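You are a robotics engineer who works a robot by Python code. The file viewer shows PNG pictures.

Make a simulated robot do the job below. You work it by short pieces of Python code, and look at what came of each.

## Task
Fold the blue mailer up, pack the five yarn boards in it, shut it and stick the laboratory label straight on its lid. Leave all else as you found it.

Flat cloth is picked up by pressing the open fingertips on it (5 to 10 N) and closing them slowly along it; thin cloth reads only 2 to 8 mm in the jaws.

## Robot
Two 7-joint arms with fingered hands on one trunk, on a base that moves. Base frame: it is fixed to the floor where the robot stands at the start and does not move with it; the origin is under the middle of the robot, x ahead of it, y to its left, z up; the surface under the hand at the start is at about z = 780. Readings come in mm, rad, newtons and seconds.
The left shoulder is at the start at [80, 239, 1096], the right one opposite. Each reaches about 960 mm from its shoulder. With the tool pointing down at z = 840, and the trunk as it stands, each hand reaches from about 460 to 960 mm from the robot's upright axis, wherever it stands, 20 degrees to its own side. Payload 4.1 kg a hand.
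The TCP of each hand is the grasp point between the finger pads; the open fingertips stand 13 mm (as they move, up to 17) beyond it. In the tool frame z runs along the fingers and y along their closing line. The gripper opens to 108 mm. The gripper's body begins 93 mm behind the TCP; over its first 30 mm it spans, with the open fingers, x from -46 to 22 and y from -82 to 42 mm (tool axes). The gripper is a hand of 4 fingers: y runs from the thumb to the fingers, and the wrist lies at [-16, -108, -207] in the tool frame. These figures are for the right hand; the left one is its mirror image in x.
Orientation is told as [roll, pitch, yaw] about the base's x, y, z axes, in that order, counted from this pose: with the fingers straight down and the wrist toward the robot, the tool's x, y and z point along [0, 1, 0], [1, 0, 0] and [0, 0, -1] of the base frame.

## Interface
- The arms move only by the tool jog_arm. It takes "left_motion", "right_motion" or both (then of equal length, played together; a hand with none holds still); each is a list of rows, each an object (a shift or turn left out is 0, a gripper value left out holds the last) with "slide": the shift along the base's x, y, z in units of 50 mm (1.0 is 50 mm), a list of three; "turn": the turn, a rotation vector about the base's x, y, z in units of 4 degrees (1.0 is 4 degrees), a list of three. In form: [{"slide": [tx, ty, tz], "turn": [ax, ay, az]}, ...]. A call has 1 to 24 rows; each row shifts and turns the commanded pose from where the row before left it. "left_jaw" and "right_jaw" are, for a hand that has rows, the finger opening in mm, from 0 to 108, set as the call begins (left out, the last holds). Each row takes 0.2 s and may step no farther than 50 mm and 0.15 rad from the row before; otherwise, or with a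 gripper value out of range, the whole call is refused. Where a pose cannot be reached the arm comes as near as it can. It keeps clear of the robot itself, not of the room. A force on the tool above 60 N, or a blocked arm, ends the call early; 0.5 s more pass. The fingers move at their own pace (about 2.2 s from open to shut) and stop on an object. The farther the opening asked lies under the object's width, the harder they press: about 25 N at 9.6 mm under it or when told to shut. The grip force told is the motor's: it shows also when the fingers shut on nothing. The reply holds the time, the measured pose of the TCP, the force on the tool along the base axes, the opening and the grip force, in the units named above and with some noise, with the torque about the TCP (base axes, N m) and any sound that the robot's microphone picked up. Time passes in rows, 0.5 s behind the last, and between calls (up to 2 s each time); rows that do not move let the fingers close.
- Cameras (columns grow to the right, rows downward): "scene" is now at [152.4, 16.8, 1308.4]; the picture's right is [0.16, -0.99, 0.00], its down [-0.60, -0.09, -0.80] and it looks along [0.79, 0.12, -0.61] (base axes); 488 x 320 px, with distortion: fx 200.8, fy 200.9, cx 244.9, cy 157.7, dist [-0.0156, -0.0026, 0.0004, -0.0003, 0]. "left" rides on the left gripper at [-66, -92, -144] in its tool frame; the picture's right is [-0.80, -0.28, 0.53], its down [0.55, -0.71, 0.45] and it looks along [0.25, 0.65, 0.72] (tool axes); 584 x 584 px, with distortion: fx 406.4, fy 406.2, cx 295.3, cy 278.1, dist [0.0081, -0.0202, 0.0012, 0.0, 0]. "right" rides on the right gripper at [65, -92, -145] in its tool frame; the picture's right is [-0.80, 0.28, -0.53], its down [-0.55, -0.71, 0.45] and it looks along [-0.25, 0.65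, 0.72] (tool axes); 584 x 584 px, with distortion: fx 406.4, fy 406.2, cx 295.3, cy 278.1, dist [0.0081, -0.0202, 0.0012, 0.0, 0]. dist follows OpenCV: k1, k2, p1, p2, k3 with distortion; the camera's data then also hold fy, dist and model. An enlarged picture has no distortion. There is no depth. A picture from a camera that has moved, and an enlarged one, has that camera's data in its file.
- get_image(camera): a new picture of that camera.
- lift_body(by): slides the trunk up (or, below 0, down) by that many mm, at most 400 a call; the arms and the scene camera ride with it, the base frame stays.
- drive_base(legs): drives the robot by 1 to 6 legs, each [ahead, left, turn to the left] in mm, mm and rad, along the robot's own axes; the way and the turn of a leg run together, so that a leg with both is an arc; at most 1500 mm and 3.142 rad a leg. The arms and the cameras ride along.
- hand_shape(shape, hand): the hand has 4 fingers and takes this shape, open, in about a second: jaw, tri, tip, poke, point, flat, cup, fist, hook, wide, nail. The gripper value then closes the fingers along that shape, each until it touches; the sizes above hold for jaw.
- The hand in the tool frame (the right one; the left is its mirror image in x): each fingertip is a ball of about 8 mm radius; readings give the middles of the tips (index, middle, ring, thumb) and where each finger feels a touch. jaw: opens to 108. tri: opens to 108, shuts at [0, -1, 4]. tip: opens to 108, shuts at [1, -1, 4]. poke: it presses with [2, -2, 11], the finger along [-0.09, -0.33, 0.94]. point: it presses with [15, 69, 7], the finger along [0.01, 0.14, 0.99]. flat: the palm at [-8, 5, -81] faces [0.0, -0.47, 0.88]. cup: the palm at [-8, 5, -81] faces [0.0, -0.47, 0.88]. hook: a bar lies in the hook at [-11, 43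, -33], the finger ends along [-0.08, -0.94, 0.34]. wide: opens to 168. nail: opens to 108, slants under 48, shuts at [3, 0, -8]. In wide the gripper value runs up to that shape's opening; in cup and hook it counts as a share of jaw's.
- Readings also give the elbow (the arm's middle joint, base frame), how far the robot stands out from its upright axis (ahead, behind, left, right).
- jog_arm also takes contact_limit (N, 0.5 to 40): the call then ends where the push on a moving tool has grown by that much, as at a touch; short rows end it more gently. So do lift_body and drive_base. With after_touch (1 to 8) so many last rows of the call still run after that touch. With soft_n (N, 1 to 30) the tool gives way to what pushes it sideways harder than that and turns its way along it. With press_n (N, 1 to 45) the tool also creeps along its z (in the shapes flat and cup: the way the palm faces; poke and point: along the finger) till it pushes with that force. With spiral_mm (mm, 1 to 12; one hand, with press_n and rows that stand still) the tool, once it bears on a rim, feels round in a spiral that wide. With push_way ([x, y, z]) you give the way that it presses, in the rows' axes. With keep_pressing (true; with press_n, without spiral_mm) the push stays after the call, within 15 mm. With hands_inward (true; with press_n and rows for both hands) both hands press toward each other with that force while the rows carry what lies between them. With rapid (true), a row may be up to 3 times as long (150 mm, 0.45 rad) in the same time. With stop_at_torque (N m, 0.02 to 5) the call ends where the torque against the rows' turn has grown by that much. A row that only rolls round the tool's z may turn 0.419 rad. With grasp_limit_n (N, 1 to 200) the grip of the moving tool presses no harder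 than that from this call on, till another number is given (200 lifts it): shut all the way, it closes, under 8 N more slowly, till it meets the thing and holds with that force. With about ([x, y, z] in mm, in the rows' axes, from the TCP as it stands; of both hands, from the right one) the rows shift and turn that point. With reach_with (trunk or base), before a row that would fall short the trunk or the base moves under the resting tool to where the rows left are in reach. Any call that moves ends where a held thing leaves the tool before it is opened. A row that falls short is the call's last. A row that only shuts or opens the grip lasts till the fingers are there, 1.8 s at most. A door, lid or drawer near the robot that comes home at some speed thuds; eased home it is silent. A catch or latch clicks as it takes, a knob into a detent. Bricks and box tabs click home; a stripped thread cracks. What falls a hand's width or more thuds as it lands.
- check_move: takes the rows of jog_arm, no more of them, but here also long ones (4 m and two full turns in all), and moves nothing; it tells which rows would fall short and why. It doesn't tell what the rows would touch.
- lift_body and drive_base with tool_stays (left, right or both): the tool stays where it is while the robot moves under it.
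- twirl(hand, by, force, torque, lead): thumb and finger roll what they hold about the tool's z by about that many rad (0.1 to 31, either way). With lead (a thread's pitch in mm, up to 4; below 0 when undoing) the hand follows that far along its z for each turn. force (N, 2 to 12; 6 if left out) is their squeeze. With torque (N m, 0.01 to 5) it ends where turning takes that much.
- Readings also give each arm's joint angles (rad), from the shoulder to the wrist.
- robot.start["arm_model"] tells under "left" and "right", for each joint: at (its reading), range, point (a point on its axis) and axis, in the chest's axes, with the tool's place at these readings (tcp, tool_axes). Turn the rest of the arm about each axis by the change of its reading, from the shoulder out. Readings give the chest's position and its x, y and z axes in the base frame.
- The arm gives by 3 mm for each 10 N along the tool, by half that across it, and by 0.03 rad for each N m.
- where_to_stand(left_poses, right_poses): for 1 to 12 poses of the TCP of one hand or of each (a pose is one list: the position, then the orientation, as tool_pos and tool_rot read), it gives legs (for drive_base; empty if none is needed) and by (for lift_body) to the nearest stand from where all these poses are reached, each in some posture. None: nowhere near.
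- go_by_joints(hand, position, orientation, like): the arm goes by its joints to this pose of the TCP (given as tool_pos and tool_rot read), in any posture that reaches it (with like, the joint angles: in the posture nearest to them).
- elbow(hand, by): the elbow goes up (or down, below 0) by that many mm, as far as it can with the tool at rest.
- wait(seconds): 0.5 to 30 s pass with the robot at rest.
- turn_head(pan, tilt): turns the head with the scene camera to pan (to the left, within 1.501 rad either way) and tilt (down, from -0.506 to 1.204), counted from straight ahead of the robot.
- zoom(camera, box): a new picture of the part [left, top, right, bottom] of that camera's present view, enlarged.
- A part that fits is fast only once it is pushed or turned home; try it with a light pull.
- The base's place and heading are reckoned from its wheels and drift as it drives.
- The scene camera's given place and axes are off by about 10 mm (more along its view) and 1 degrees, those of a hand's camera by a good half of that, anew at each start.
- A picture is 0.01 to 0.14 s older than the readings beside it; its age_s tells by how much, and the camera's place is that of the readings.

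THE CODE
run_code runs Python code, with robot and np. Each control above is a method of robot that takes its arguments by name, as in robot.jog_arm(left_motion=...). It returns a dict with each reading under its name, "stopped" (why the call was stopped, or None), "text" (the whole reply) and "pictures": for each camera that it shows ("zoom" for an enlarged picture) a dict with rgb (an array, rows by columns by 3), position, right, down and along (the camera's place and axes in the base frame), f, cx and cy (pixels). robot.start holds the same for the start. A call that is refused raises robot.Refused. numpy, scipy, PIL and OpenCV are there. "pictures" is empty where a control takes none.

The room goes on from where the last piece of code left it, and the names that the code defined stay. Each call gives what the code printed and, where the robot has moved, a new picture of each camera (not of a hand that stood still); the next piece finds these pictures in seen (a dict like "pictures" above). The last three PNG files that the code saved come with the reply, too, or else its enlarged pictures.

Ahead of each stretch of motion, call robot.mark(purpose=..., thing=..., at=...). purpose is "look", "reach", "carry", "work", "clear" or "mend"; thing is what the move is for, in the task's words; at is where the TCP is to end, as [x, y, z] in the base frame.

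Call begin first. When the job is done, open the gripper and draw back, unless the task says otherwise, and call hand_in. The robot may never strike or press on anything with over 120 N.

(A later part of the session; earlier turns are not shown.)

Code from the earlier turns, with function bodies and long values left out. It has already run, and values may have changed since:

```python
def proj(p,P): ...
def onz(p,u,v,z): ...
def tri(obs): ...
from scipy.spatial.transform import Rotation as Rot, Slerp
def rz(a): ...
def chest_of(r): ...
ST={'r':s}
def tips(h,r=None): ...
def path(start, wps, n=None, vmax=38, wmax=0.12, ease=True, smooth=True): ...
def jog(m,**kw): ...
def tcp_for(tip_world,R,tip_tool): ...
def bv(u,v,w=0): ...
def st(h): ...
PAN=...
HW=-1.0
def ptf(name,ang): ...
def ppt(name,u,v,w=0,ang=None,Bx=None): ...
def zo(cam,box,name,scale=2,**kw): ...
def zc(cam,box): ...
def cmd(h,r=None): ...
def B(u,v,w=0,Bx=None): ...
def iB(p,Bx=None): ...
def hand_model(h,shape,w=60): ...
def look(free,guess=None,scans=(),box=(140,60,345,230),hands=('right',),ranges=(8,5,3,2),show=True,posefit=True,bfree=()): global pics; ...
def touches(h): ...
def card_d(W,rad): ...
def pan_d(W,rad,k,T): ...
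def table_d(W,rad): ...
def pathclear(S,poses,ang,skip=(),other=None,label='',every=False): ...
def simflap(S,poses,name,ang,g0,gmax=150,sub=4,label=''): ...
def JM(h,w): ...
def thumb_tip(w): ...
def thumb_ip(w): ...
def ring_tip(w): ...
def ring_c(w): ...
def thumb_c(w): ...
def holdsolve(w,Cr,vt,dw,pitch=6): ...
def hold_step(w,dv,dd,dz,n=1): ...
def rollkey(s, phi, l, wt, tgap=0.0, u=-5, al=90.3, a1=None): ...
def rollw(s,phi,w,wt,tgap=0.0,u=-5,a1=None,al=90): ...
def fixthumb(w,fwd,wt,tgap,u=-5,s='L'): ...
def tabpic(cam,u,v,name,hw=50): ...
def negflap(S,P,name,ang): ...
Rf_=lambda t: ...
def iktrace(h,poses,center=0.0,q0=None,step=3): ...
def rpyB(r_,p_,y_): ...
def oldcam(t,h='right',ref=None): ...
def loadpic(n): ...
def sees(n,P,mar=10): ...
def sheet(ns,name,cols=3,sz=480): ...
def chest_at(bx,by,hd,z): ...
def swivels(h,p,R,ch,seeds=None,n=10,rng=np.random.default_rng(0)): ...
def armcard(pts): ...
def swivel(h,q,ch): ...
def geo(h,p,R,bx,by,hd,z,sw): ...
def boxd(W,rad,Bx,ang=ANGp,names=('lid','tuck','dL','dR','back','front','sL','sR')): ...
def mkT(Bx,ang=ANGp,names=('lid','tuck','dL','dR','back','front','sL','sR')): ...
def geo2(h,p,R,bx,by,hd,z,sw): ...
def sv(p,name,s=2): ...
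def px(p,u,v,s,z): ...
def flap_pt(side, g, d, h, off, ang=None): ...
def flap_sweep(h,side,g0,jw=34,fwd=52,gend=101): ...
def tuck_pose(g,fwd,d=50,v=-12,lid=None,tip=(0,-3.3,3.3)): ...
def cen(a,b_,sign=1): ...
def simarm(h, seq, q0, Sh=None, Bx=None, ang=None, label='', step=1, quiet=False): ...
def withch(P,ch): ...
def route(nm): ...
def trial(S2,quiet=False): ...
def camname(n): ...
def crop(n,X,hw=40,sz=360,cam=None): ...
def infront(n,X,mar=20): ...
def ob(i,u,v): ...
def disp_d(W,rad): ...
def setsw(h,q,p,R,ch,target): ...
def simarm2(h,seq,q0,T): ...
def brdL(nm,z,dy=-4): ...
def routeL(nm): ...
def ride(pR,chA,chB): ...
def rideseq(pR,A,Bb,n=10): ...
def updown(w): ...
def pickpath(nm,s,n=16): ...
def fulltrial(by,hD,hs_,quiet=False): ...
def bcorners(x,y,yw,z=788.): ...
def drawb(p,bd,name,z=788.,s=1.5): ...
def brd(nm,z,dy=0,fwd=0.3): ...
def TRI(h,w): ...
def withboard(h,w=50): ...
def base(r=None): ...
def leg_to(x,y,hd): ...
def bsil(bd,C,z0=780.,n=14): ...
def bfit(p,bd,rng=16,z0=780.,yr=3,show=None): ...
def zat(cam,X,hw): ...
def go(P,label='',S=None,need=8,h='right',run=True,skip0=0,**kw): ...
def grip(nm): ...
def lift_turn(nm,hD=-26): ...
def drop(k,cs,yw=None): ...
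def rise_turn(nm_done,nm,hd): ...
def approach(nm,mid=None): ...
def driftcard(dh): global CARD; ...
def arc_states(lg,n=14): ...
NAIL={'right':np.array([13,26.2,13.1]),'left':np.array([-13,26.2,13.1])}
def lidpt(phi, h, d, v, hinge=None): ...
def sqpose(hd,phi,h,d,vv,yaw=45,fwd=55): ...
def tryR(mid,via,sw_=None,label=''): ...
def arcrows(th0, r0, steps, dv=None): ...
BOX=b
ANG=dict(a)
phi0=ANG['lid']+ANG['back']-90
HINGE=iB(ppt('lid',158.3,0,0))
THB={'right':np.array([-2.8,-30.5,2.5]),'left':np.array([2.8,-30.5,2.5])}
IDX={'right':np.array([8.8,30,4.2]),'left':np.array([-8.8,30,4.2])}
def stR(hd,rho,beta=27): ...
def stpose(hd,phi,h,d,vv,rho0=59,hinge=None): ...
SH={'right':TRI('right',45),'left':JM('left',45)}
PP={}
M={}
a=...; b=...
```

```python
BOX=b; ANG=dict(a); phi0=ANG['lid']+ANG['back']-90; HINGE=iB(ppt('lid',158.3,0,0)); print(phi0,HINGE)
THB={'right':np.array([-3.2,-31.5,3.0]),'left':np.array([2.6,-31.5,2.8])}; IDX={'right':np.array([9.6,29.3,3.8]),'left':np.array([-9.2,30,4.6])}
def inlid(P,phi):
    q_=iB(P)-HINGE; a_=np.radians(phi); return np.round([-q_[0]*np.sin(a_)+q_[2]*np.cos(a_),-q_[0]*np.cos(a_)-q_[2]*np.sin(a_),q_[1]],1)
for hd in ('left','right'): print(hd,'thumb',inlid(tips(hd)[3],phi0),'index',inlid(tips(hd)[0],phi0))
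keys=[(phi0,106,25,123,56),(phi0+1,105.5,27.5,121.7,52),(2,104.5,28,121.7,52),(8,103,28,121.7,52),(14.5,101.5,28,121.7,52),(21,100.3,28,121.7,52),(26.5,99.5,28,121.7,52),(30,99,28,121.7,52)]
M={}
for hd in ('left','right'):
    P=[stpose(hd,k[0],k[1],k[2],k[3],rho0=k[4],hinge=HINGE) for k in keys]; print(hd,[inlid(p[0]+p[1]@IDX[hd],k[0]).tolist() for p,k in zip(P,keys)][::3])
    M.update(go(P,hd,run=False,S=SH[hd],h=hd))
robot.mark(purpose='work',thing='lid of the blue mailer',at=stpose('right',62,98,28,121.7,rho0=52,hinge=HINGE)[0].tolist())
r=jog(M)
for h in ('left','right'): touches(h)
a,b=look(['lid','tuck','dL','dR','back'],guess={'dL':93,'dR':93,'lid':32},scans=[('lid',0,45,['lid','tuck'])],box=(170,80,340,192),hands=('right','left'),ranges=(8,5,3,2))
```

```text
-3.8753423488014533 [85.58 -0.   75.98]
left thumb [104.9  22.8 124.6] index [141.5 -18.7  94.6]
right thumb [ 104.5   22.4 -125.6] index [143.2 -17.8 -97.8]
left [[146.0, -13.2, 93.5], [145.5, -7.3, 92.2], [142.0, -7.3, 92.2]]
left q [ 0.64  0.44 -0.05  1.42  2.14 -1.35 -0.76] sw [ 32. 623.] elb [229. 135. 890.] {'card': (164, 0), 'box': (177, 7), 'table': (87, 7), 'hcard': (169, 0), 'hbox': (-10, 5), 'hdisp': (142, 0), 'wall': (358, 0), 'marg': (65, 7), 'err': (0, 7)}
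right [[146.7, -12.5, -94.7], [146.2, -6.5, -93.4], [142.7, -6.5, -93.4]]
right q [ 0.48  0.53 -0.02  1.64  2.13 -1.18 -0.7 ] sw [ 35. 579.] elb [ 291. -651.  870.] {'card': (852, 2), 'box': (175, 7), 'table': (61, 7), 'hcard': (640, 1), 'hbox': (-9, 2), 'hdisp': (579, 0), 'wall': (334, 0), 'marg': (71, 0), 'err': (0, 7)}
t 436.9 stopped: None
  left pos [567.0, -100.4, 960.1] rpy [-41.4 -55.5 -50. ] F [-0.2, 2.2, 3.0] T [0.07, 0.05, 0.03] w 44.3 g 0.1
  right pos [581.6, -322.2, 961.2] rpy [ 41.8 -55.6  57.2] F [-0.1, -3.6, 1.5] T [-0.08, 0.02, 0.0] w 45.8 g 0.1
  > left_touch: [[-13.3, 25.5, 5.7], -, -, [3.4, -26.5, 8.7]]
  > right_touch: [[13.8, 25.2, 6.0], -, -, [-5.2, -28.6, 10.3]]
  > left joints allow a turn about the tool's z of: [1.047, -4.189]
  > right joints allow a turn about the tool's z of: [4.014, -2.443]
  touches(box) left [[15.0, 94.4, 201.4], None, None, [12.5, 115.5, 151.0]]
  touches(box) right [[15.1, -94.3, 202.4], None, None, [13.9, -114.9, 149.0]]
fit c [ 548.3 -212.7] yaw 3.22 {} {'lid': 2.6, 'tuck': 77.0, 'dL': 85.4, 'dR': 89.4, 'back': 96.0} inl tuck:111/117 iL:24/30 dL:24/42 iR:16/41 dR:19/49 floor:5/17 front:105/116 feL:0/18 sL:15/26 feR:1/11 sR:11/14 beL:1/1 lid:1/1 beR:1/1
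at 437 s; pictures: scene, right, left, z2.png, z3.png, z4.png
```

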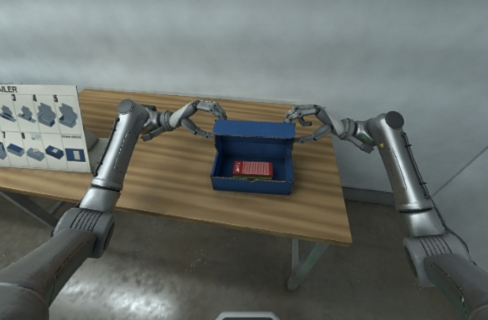

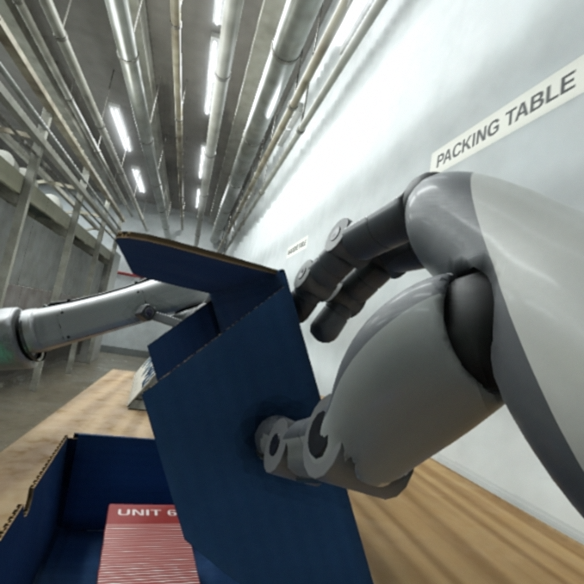

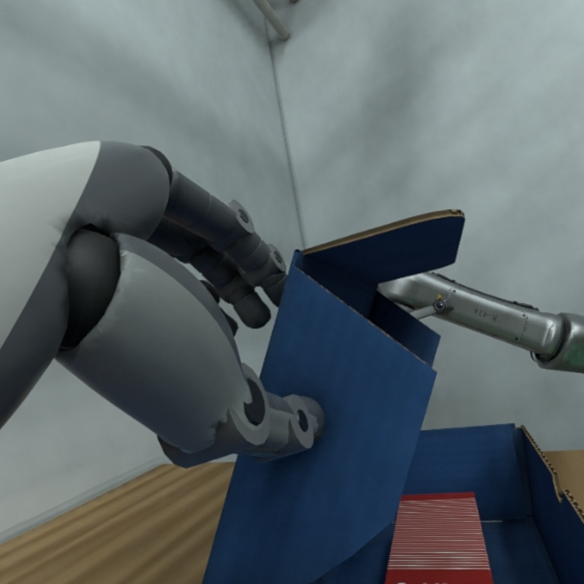

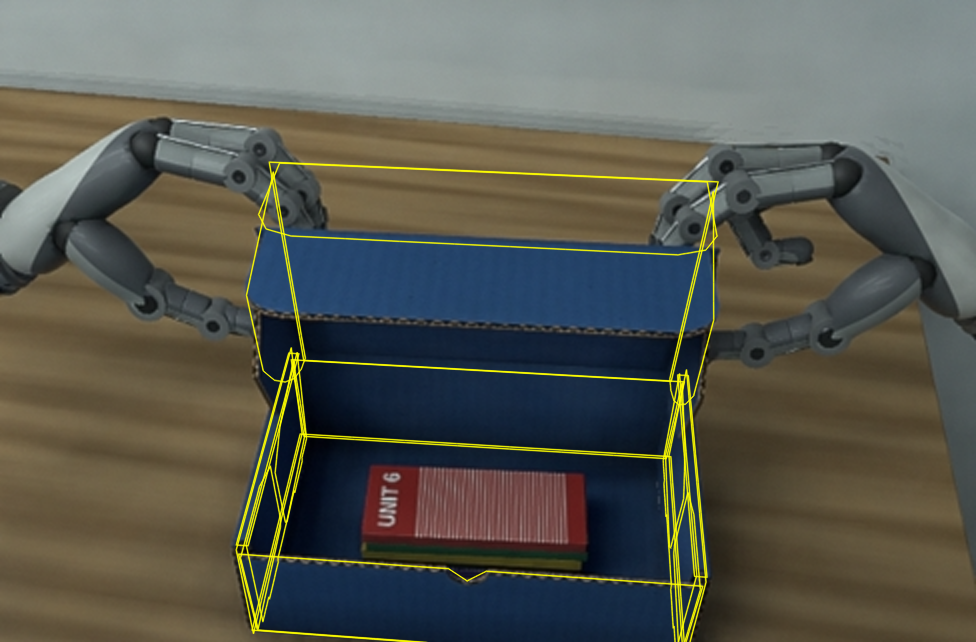

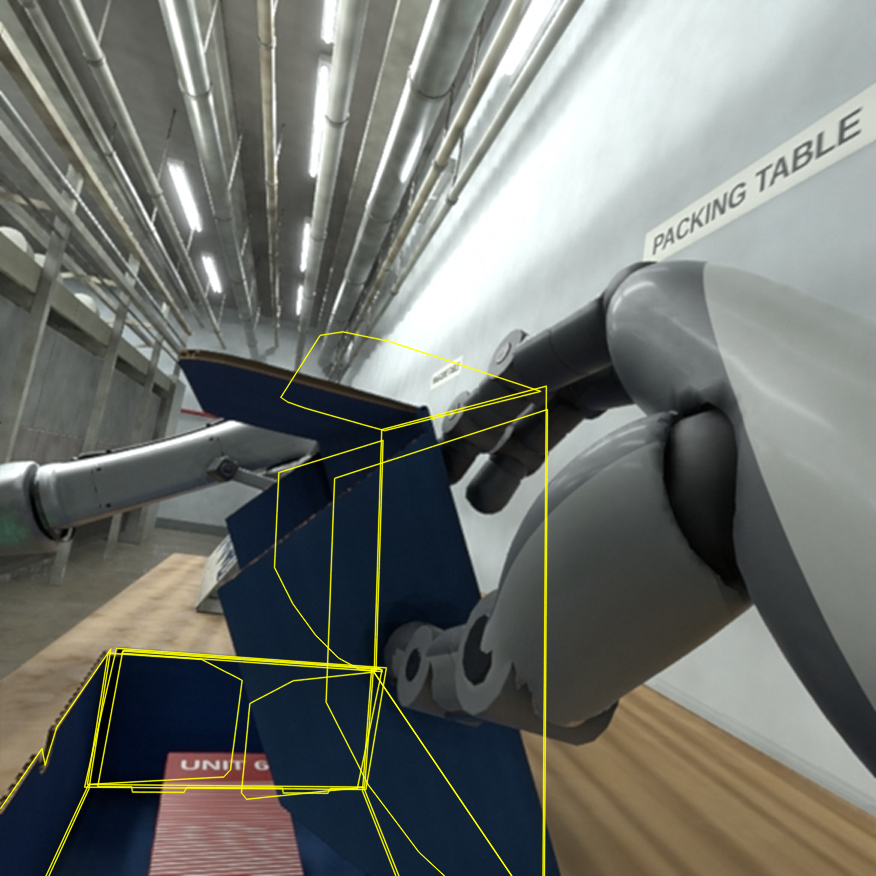

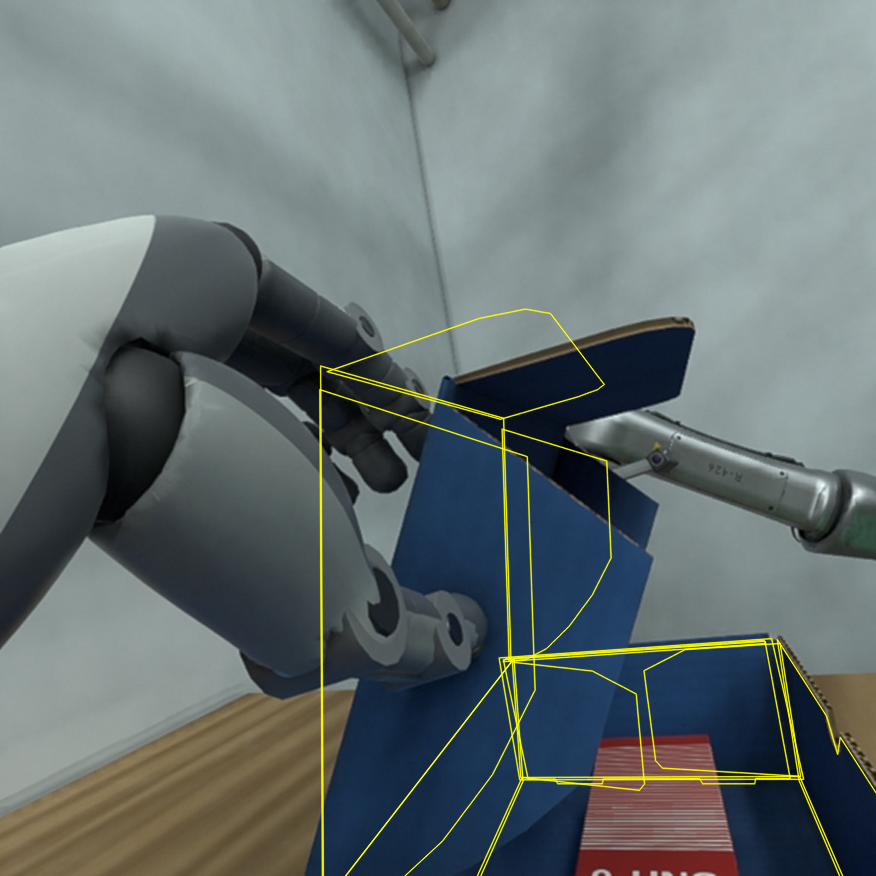

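```python
BOX=dict(b); 
a,b=look(['lid','tuck','dL','dR'],guess={'dL':93,'dR':93,'lid':26,'back':89,'tuck':61},box=(170,80,340,192),hands=('right','left'),ranges=(8,5,3,2))
```

```text
fit c [ 548.  -212.3] yaw 3.39 {} {'lid': 28.6, 'tuck': 57.2, 'dL': 92.2, 'dR': 92.4} inl lid:9/14 tuck:244/277 iL:25/32 dL:73/95 dR:78/96 floor:3/18 front:90/116 feL:0/18 sL:16/25 feR:0/12 sR:10/14 iR:14/40 beL:0/1 beR:0/2
at 437 s; pictures: z2.png, z3.png, z4.png
```

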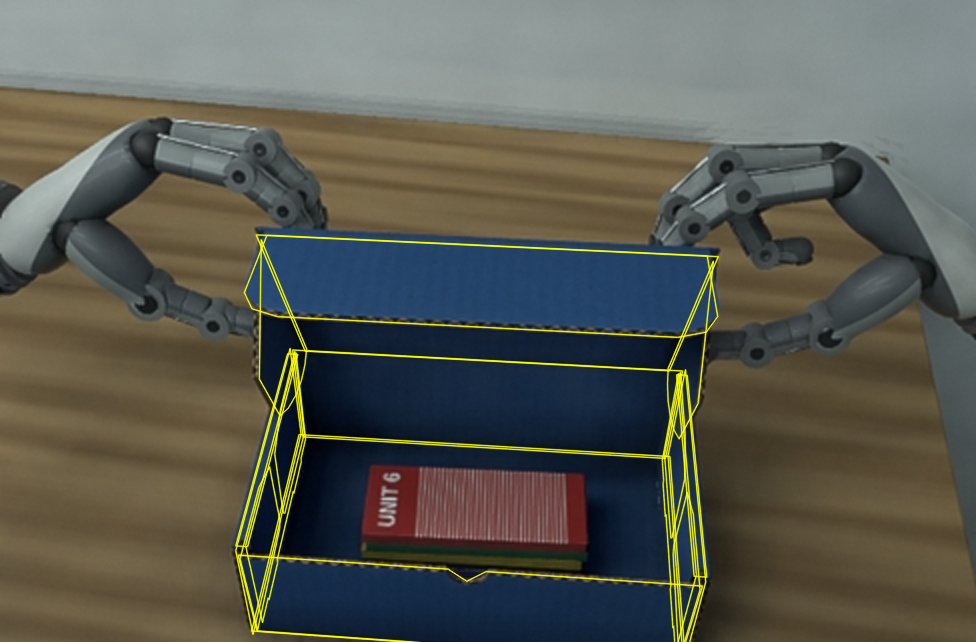

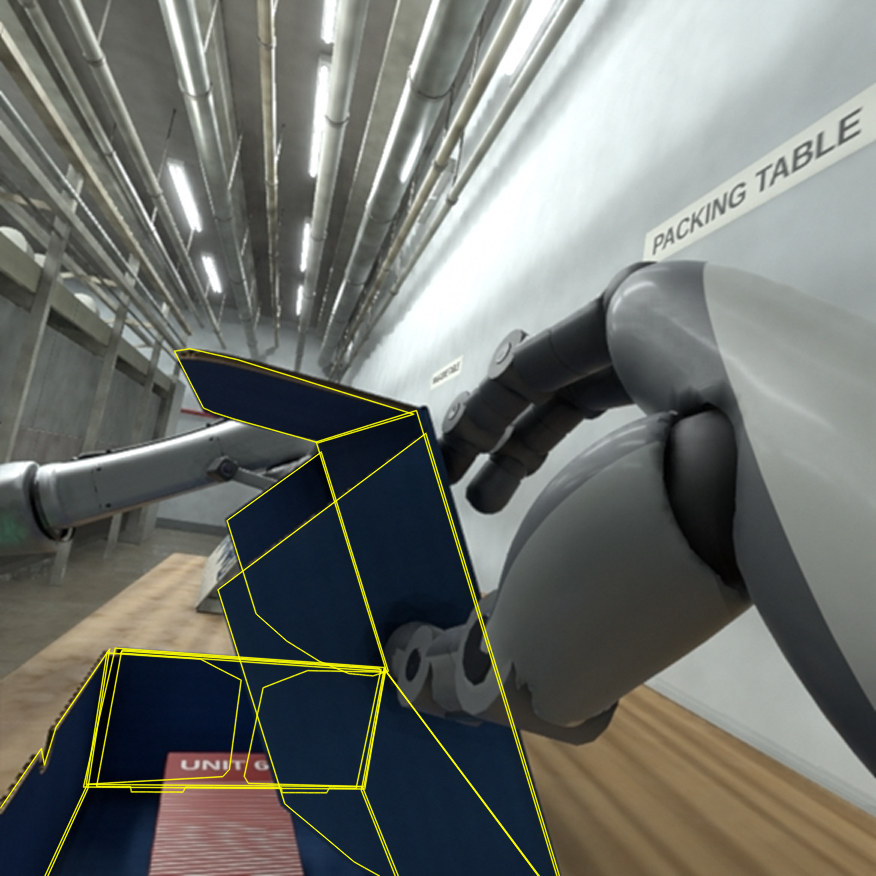

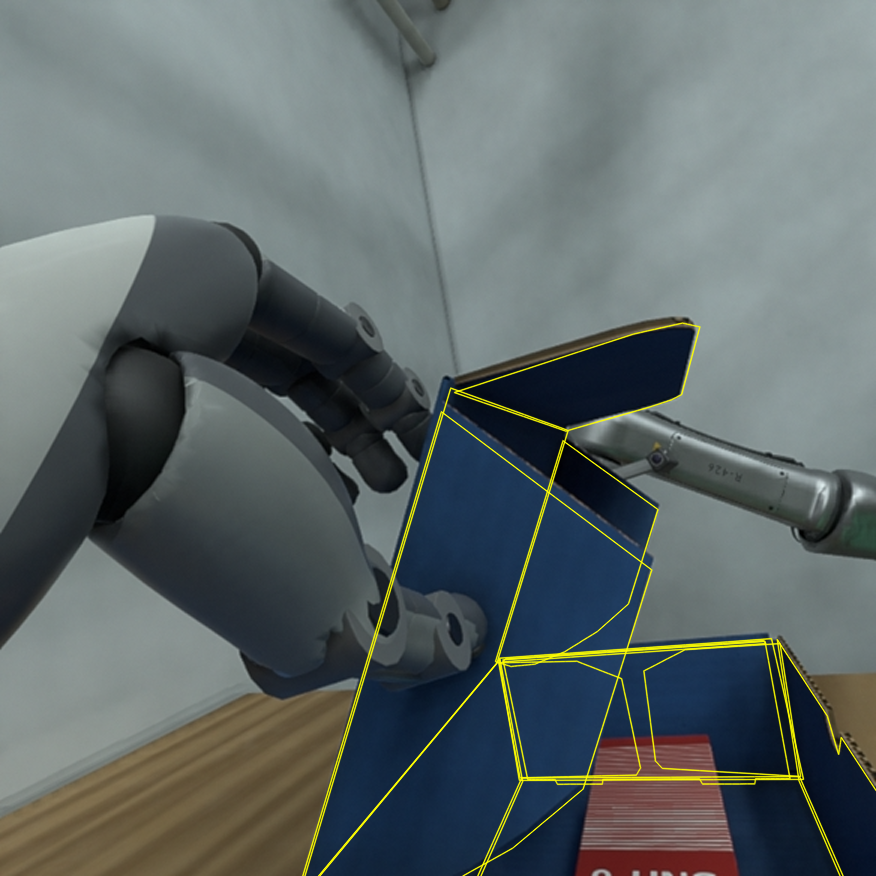

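```python
BOX=b; ANG=dict(a); phi0=ANG['lid']+ANG['back']-90; HINGE=iB(ppt('lid',158.3,0,0)); print(phi0,HINGE)
for hd in ('left','right'): print(hd,'thumb',inlid(tips(hd)[3],phi0),'index',inlid(tips(hd)[0],phi0))
Hw=B(*HINGE); ax=bv(0,-1,0)
M={}; dphi=np.array([2.5,7.5,13,18.5,24,29,33,35])
for hd in ('left','right'):
    s=cmd(hd); P=[]
    for k,dp in enumerate(dphi):
        Rr_=Rot.from_rotvec(ax*np.radians(dp)).as_matrix(); el=bv(-np.sin(np.radians(phi0+dp)),0,np.cos(np.radians(phi0+dp)))
        P.append((Hw+Rr_@(s[0]-Hw)-el*min(1.5,0.4*(k+1)),Rr_@s[1]))
    print(pathclear(SH[hd],P[-1:],dict(ANG,lid=ANG['lid']+35),skip=('dL','dR','lid'),label=hd)[0][:3], iB(P[-1][0]+P[-1][1]@THB[hd]).round(1))
    M.update(go(P,hd,run=False,S=SH[hd],h=hd))
r=jog(M)
for h in ('left','right'): touches(h)
a,b=look(['lid','tuck','dL','dR'],guess={'dL':91,'dR':91,'lid':ANG['lid']+35,'tuck':59},box=(170,80,340,192),hands=('right','left'),ranges=(8,5,3,2))
```

```text
27.61748116489676 [81.66  0.   75.62]
left thumb [ 97.6  22.9 121.3] index [139.1 -11.2  93.3]
right thumb [  96.3   20.9 -122.3] index [139.6 -12.4 -93.9]
left [(0, 12.6, 'thumb', 'rL')]
[(12.6, 'thumb', 'rL'), (13.6, 'thumb', 'sL'), (13.8, 'index', 'tuck')] [-12.2 121.7  97.9]
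left q [ 0.49  0.37  0.04  1.55  2.12 -1.51 -1.35] sw [ 25. 599.] elb [184. 116. 848.] {'card': (169, 0), 'box': (173, 7), 'table': (54, 7), 'hcard': (173, 0), 'hbox': (-10, 4), 'hdisp': (171, 0), 'wall': (456, 0), 'marg': (50, 7), 'err': (0, 7)}
right [(0, 14.6, 'thumb', 'rR')]
[(14.6, 'thumb', 'rR'), (14.8, 'index', 'tuck'), (15.7, 'thumb', 'sR')] [ -11.  -122.2   99.8]
right q [ 0.35  0.42  0.07  1.75  2.09 -1.35 -1.3 ] sw [ 27. 556.] elb [ 241. -633.  829.] {'card': (854, 0), 'box': (176, 7), 'table': (33, 7), 'hcard': (644, 0), 'hbox': (-10, 3), 'hdisp': (591, 0), 'wall': (423, 0), 'marg': (66, 7), 'err': (0, 7)}
t 439.2 stopped: None
  left pos [520.1, -103.8, 907.6] rpy [  27.   -60.3 -110.1] F [0.1, 3.2, 1.2] T [0.04, 0.01, 0.01] w 46.6 g 0.0
  right pos [533.9, -325.5, 909.2] rpy [-26.9 -60.2 117.5] F [0.5, -1.9, 0.6] T [-0.07, 0.01, -0.04] w 46.9 g 0.0
  > left_touch: [[-13.5, 25.2, 5.7], -, -, [1.6, -29.4, 9.2]]
  > right_touch: [[13.4, 24.0, 5.9], -, -, [-2.3, -29.4, 10.3]]
  > left joints allow a turn about the tool's z of: [2.094, -3.84]
  > right joints allow a turn about the tool's z of: [3.491, -2.269]
  touches(box) left [[-39.0, 93.4, 141.7], None, None, [-13.1, 115.2, 96.1]]
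  touches(box) right [[-38.1, -96.1, 142.1], None, None, [-11.6, -116.3, 97.3]]
fit c [ 546.9 -212.8] yaw 3.63 {} {'lid': 62.9, 'tuck': 61.9, 'dL': 87.9, 'dR': 96.4} inl floor:1/2 front:6/9 lid:9/10 tuck:181/198 feL:3/10 sL:20/27 iL:1/7 dL:26/38 feR:3/16 sR:10/19 iR:2/4 dR:26/34
at 439 s; pictures: scene, right, left, z2.png, z3.png, z4.png
```

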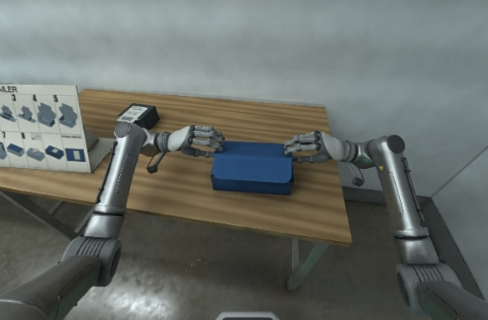

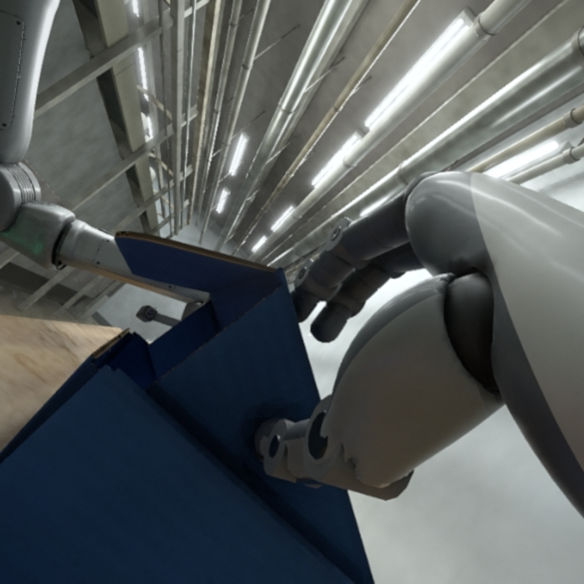

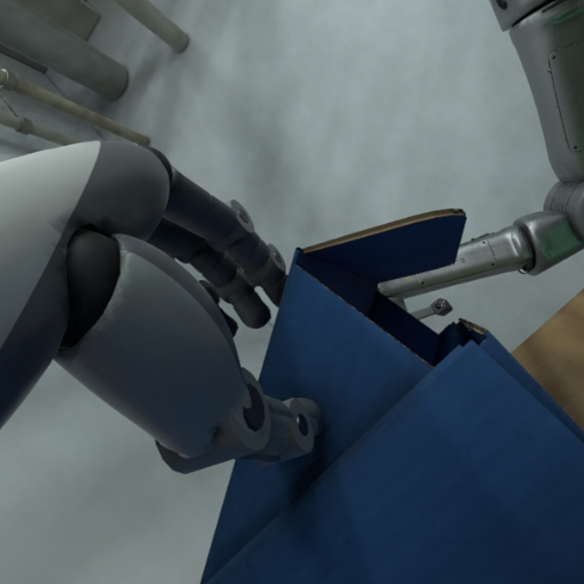

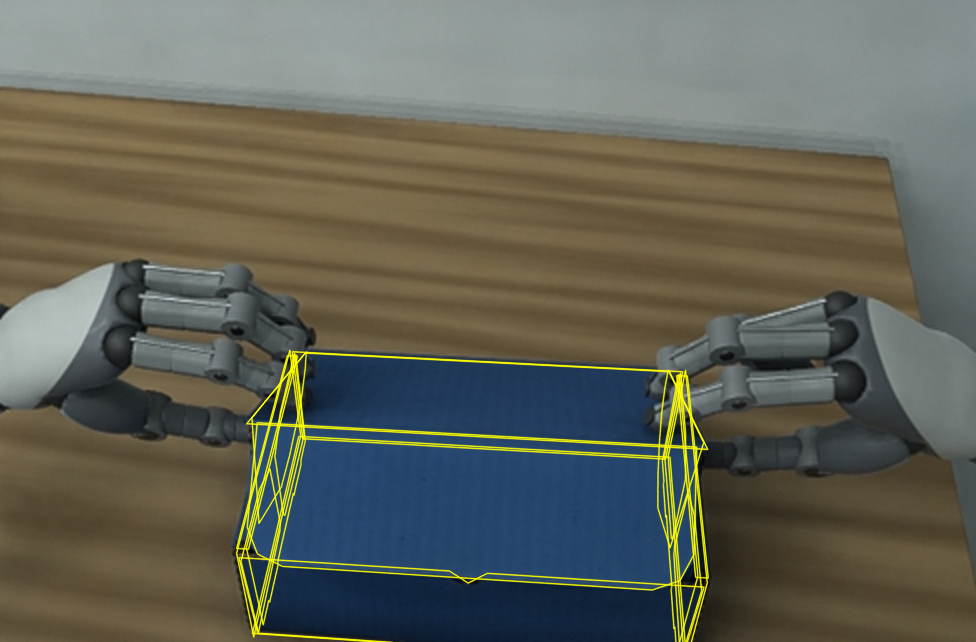

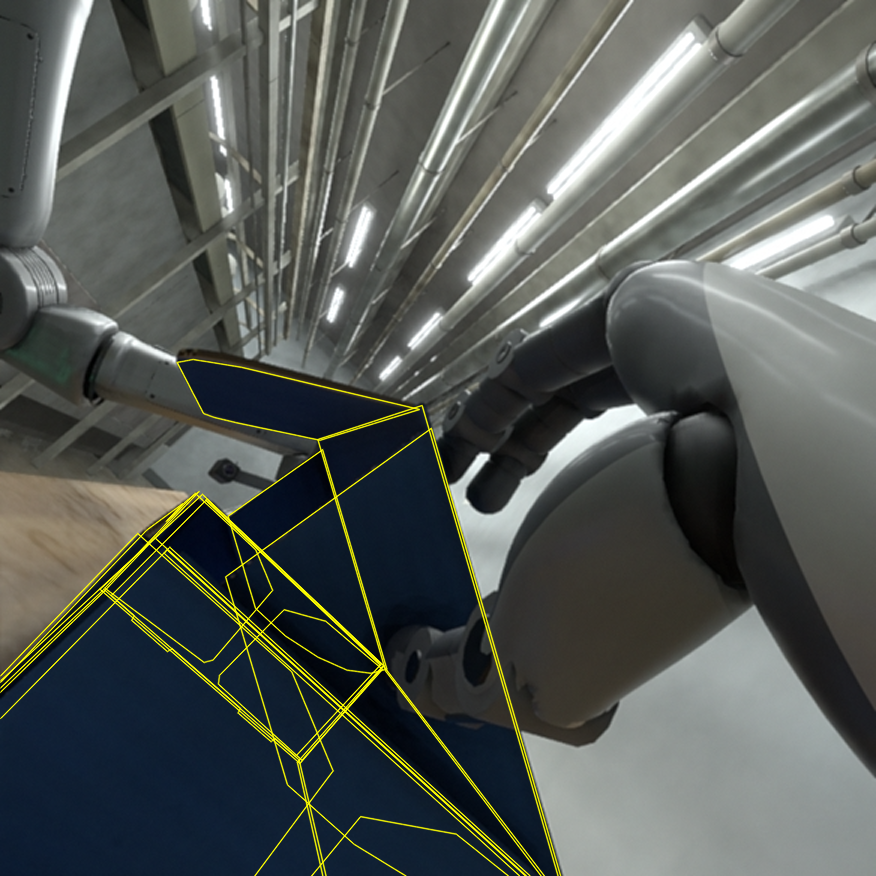

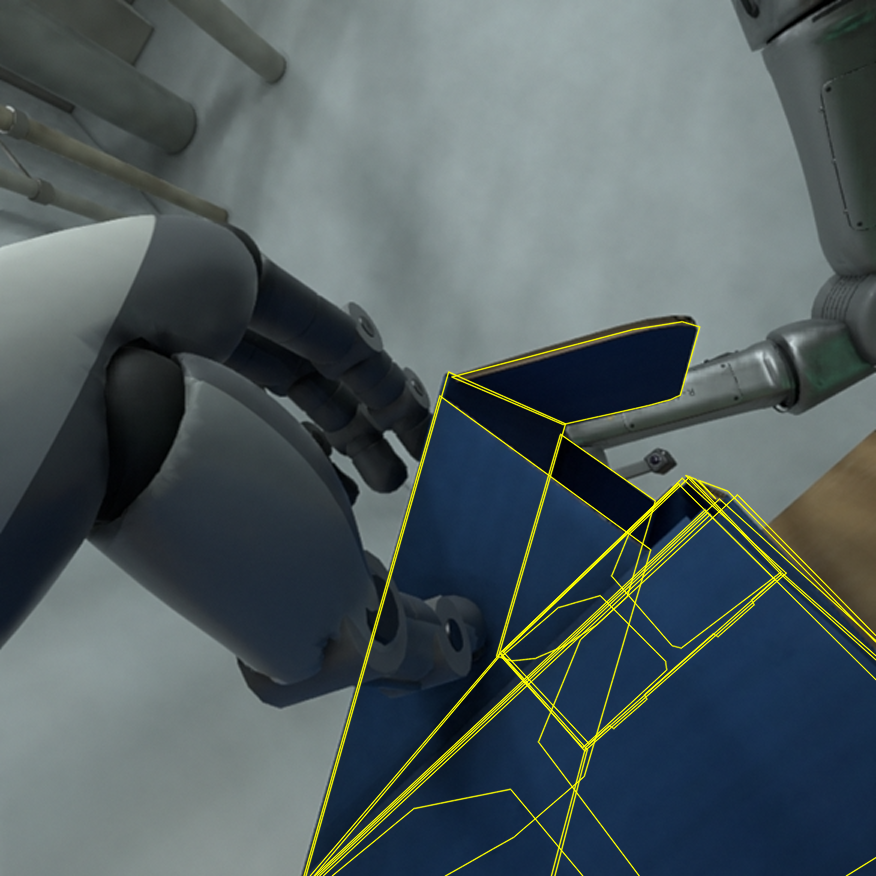

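```python
import inspect
BOX=dict(b); ANG=dict(a); ANG['dL']=91; ANG['dR']=91
HINGE=iB(ppt('lid',158.3,0,0)); print(HINGE)
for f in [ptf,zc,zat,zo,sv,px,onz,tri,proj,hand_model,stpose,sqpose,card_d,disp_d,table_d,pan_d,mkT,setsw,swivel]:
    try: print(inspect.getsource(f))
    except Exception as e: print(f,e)
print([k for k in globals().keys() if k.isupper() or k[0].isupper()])
zo('scene',[170,80,340,192],'z1.png')
zo('left',[0,0,583,583],'z2.png',scale=1.5)
zo('right',[0,0,583,583],'z3.png',scale=1.5)
```

```text
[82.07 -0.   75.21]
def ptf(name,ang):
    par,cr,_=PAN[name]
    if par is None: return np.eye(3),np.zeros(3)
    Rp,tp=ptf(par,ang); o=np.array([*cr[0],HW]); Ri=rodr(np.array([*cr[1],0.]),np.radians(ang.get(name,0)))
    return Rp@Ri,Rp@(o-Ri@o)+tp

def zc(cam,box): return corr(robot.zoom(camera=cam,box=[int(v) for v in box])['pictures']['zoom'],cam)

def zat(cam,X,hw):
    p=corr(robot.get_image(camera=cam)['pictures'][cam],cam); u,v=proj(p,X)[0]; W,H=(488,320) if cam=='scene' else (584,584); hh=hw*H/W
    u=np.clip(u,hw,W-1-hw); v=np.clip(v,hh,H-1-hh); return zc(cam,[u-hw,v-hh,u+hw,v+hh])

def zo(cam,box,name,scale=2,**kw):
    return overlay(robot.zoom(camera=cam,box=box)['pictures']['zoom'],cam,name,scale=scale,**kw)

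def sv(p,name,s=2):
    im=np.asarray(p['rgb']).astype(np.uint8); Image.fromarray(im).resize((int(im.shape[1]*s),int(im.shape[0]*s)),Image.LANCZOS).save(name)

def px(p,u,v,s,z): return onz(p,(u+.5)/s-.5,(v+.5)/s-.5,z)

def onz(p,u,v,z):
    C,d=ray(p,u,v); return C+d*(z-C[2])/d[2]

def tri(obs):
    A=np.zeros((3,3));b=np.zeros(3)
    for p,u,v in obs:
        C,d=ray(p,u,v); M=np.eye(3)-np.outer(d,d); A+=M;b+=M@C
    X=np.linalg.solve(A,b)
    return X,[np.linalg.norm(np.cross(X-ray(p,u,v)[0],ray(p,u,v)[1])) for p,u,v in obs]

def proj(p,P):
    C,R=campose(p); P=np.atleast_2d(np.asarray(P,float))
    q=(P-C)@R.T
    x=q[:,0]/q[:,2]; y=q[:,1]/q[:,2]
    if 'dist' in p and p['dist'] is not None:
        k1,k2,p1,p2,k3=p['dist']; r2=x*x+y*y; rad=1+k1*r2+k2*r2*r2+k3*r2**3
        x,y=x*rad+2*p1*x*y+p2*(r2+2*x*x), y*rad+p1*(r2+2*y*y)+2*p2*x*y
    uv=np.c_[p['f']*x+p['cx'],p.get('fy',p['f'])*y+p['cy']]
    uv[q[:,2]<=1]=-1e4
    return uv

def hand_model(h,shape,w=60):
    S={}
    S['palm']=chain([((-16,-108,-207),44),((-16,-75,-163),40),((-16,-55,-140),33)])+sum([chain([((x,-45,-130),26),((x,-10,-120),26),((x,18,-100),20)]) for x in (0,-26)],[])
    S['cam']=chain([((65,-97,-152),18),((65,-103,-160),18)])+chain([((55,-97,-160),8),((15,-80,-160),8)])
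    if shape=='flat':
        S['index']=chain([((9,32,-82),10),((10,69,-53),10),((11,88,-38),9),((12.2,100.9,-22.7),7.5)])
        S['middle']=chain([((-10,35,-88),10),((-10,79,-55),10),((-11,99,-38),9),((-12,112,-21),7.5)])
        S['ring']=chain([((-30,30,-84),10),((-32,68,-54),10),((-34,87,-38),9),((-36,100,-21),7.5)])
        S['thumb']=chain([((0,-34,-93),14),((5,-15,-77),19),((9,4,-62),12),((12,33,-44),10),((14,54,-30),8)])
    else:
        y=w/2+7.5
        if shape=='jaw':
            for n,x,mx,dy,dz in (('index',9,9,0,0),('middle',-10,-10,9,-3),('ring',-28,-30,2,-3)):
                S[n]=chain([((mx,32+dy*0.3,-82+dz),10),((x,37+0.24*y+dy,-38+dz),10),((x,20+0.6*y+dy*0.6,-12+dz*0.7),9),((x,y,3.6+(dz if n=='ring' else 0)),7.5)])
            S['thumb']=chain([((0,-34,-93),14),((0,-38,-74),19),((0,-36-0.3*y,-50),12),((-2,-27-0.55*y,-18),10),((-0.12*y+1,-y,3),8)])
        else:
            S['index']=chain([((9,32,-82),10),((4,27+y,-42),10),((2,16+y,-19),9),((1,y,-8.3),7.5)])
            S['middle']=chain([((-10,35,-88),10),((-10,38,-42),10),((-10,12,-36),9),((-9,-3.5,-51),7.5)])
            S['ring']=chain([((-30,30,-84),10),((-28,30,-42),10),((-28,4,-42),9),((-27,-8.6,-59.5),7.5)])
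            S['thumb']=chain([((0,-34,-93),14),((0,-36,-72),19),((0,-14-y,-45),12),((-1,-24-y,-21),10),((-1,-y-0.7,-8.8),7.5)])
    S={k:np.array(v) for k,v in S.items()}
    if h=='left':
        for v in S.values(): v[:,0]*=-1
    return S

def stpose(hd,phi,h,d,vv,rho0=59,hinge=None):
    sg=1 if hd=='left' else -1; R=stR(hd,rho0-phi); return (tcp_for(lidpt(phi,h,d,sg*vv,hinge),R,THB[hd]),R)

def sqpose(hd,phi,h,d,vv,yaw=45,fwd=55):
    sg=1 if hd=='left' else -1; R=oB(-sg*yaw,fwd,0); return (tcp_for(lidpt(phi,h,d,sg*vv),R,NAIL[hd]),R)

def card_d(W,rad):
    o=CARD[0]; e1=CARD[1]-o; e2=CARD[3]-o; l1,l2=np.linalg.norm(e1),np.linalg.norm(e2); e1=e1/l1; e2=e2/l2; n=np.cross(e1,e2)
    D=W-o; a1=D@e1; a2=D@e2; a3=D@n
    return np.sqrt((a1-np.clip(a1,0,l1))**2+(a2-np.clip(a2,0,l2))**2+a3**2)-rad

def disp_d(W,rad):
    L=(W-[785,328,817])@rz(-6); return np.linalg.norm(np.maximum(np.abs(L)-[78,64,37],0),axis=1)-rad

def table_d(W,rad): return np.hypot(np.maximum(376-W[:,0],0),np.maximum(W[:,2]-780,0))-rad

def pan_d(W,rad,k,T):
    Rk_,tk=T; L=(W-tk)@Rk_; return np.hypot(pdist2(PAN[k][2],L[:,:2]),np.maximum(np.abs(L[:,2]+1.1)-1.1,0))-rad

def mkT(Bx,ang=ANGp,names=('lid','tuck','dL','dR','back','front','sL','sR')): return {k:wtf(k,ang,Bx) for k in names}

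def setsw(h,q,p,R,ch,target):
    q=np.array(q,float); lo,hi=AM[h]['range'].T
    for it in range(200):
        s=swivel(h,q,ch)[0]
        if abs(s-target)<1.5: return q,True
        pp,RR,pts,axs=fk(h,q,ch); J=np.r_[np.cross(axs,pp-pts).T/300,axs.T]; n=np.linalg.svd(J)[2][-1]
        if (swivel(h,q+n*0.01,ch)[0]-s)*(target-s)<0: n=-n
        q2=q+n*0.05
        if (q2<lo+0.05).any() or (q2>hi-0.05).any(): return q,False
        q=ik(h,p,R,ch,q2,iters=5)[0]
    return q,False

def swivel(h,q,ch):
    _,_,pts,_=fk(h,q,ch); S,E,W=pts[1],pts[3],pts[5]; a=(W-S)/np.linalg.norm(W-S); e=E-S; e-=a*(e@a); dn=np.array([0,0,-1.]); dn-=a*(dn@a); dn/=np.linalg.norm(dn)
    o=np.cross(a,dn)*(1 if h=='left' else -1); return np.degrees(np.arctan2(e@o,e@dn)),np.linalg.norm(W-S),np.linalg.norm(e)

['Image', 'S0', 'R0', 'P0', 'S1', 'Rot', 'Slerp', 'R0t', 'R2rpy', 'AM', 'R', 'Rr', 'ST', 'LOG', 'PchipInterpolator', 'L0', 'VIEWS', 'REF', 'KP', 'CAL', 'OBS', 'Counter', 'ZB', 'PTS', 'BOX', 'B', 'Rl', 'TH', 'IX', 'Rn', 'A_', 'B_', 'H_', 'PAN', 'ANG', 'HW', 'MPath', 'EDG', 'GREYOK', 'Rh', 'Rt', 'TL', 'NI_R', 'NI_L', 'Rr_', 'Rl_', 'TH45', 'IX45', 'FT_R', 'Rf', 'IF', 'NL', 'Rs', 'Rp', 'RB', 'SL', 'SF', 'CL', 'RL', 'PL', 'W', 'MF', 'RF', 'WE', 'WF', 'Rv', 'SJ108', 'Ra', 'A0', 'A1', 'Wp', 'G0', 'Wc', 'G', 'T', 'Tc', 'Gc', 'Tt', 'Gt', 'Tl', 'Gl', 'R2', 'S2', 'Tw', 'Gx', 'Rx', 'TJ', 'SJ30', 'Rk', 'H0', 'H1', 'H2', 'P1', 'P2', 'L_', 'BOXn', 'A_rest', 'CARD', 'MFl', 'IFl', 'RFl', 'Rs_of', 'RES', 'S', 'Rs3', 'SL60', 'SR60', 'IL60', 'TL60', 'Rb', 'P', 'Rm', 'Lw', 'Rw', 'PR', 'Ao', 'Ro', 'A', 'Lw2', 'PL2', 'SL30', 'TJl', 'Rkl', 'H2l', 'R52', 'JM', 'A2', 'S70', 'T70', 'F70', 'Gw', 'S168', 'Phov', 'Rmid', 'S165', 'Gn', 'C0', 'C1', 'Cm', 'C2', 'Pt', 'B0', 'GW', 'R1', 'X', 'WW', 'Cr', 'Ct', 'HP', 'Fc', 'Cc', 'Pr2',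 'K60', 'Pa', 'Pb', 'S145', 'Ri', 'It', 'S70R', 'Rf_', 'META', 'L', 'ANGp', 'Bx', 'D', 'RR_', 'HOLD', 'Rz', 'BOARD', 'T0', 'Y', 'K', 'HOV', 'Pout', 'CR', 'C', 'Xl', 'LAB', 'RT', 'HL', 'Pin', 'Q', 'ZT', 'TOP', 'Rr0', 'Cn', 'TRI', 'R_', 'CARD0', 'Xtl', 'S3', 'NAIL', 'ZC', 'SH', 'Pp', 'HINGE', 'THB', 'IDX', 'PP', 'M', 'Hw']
at 439 s; pictures: z1.png, z2.png, z3.png
```

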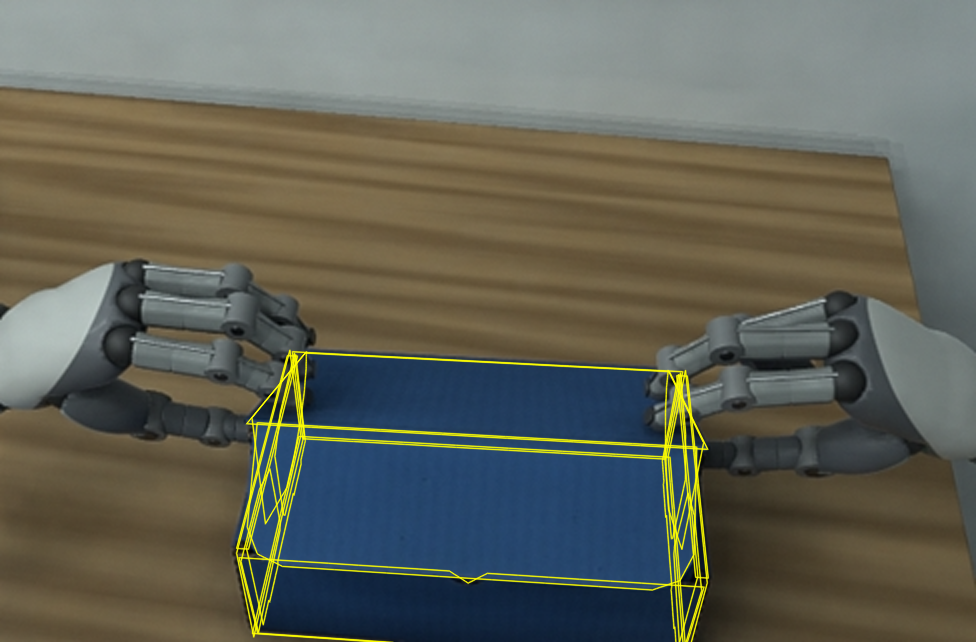

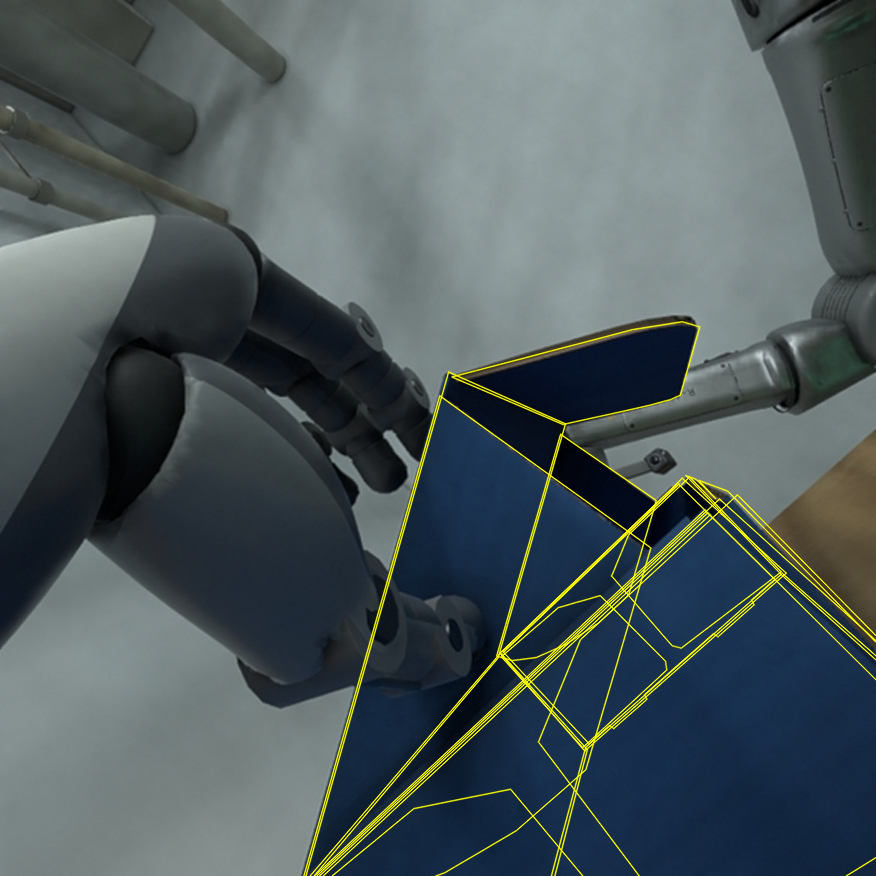

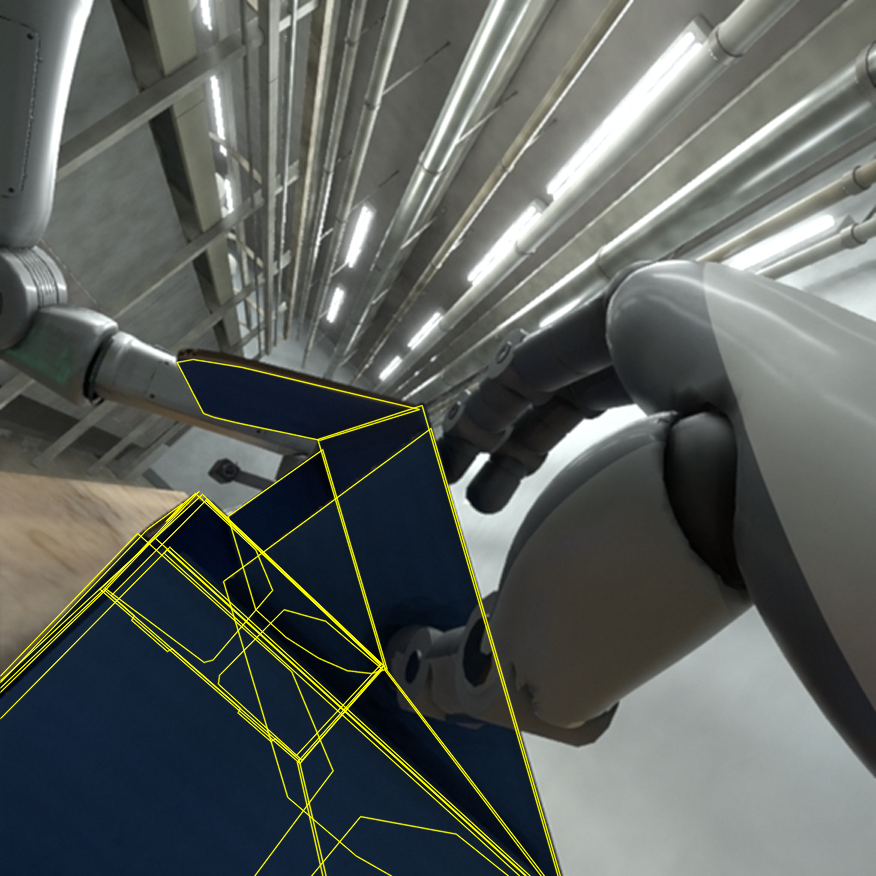

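```python
for k in ('floor','front','back','lid','tuck','dL','feL','sL','rL','iL'):
    print(k,PAN[k][0],PAN[k][1],np.round(PAN[k][2],1).tolist())
print(HW)
r=ST['r']; print(r['text'])
print(THB,IDX,NAIL)
for h in ('left','right'): st(h); touches(h)
```

```text
floor None None [[-81.2, -125.3], [81.2, -125.3], [81.2, 125.3], [-81.2, 125.3]]
front floor ((-81.2, 0), (0, 1)) [[-81.2, -122.5], [-158.3, -122.5], [-158.3, -10.0], [-148.0, 0.0], [-158.3, 10.0], [-158.3, 122.5], [-81.2, 122.5]]
back floor ((81.2, 0), (0, -1)) [[81.2, -122.5], [158.3, -122.5], [158.3, 122.5], [81.2, 122.5]]
lid back ((158.3, 0), (0, -1)) [[158.3, -114.5], [317.3, -114.5], [317.3, 114.5], [158.3, 114.5]]
tuck lid ((317.3, 0), (0, -1)) [[317.3, -109.3], [370.0, -109.3], [383.0, -103.0], [388.3, -90.0], [388.3, 90.0], [383.0, 103.0], [370.0, 109.3], [317.3, 109.3]]
dL lid ((0, 114.5), (1, 0)) [[159.5, 114.5], [161.0, 125.0], [169.0, 139.0], [184.0, 154.0], [204.0, 169.0], [227.0, 181.3], [287.0, 181.3], [310.0, 114.5]]
feL front ((0, 122.5), (1, 0)) [[-84.0, 122.5], [-84.0, 196.0], [-88.0, 199.3], [-140.5, 199.3], [-153.0, 174.0], [-156.3, 122.5]]
sL floor ((0, 125.3), (1, 0)) [[-82.8, 125.3], [-82.8, 202.5], [82.8, 202.5], [82.8, 125.3]]
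rL sL ((0, 202.5), (1, 0)) [[-78.7, 202.5], [-78.7, 209.0], [78.7, 209.0], [78.7, 202.5]]
iL rL ((0, 209), (1, 0)) [[-78.7, 209.0], [-75.7, 283.7], [-58.0, 283.7], [-57.0, 286.5], [-29.0, 286.5], [-28.0, 283.7], [28.0, 283.7], [29.0, 286.5], [57.0, 286.5], [58.0, 283.7], [75.7, 283.7], [78.7, 209.0]]
-1.0
clock: 439.2
left_tool_pos: [520.1, -103.8, 907.6]
left_tool_rot: [0.471, -1.053, -1.922]
left_ft_force: [0.1, 3.2, 1.2]
left_ft_torque: [0.04, 0.01, 0.01]
left_width: 46.6
left_grasp_force: 0.0
left_shape: jaw
left_fingertips: [[-8.6, 30.0, 4.0], [10.2, 30.2, 3.7], [27.1, 31.2, 1.1], [3.3, -31.4, 3.0]]
left_touch: [[-13.5, 25.2, 5.7], -, -, [1.6, -29.4, 9.2]]
left_joint angles: [0.478, 0.368, 0.044, 1.569, 2.108, -1.504, -1.339]
left_elbow: [183.0, 116.8, 846.5]
right_tool_pos: [533.9, -325.5, 909.2]
right_tool_rot: [-0.47, -1.05, 2.051]
right_ft_force: [0.5, -1.9, 0.6]
right_ft_torque: [-0.07, 0.01, -0.04]
right_width: 46.9
right_grasp_force: 0.0
right_shape: tri
right_fingertips: [[8.9, 30.0, 4.6], [-9.2, 30.4, 3.8], [-27.1, -8.0, -60.0], [-3.4, -30.8, 2.7]]
right_touch: [[13.4, 24.0, 5.9], -, -, [-2.3, -29.4, 10.3]]
right_joint angles: [0.337, 0.431, 0.073, 1.756, 2.103, -1.351, -1.306]
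right_elbow: [237.8, -635.6, 828.9]
left joints allow a turn about the tool's z of: [2.094, -3.84]
right joints allow a turn about the tool's z of: [3.491, -2.269]
trunk travel left (down, up): [-652.0, 288.0]
robot x, y, heading: [-47.6, -277.3, 0.147]
stands out: [674.0, 289.0, 426.0, 460.0]
chest position: [-43.8, -281.1, 1144.5]
chest axes: [[0.9896, 0.1437, -0.0037], [-0.1437, 0.9896, 0.0001], [0.0037, 0.0004, 1.0]]
head pan, tilt: [-0.002, 0.799]
{'right': array([ -3.2, -31.5,   3. ]), 'left': array([  2.6, -31.5,   2.8])} {'right': array([ 9.6, 29.3,  3.8]), 'left': array([-9.2, 30. ,  4.6])} {'right': array([13. , 26.2, 13.1]), 'left': array([-13. ,  26.2,  13.1])}
   left tips(box) [[-33.8, 93.3, 147.7], [-10.1, 122.0, 97.4]] tool [[-8.6, 30.0, 4.0], [3.3, -31.4, 3.0]]
  touches(box) left [[-37.4, 93.9, 141.7], None, None, [-11.5, 115.6, 96.1]]
   right tips(box) [[-34.4, -94.0, 148.9], [-10.3, -123.3, 99.8]] tool [[8.9, 30.0, 4.6], [-3.4, -30.8, 2.7]]
  touches(box) right [[-37.4, -95.5, 142.1], None, None, [-10.9, -115.9, 97.3]]
at 439 s; pictures: none, as the robot has not moved
```

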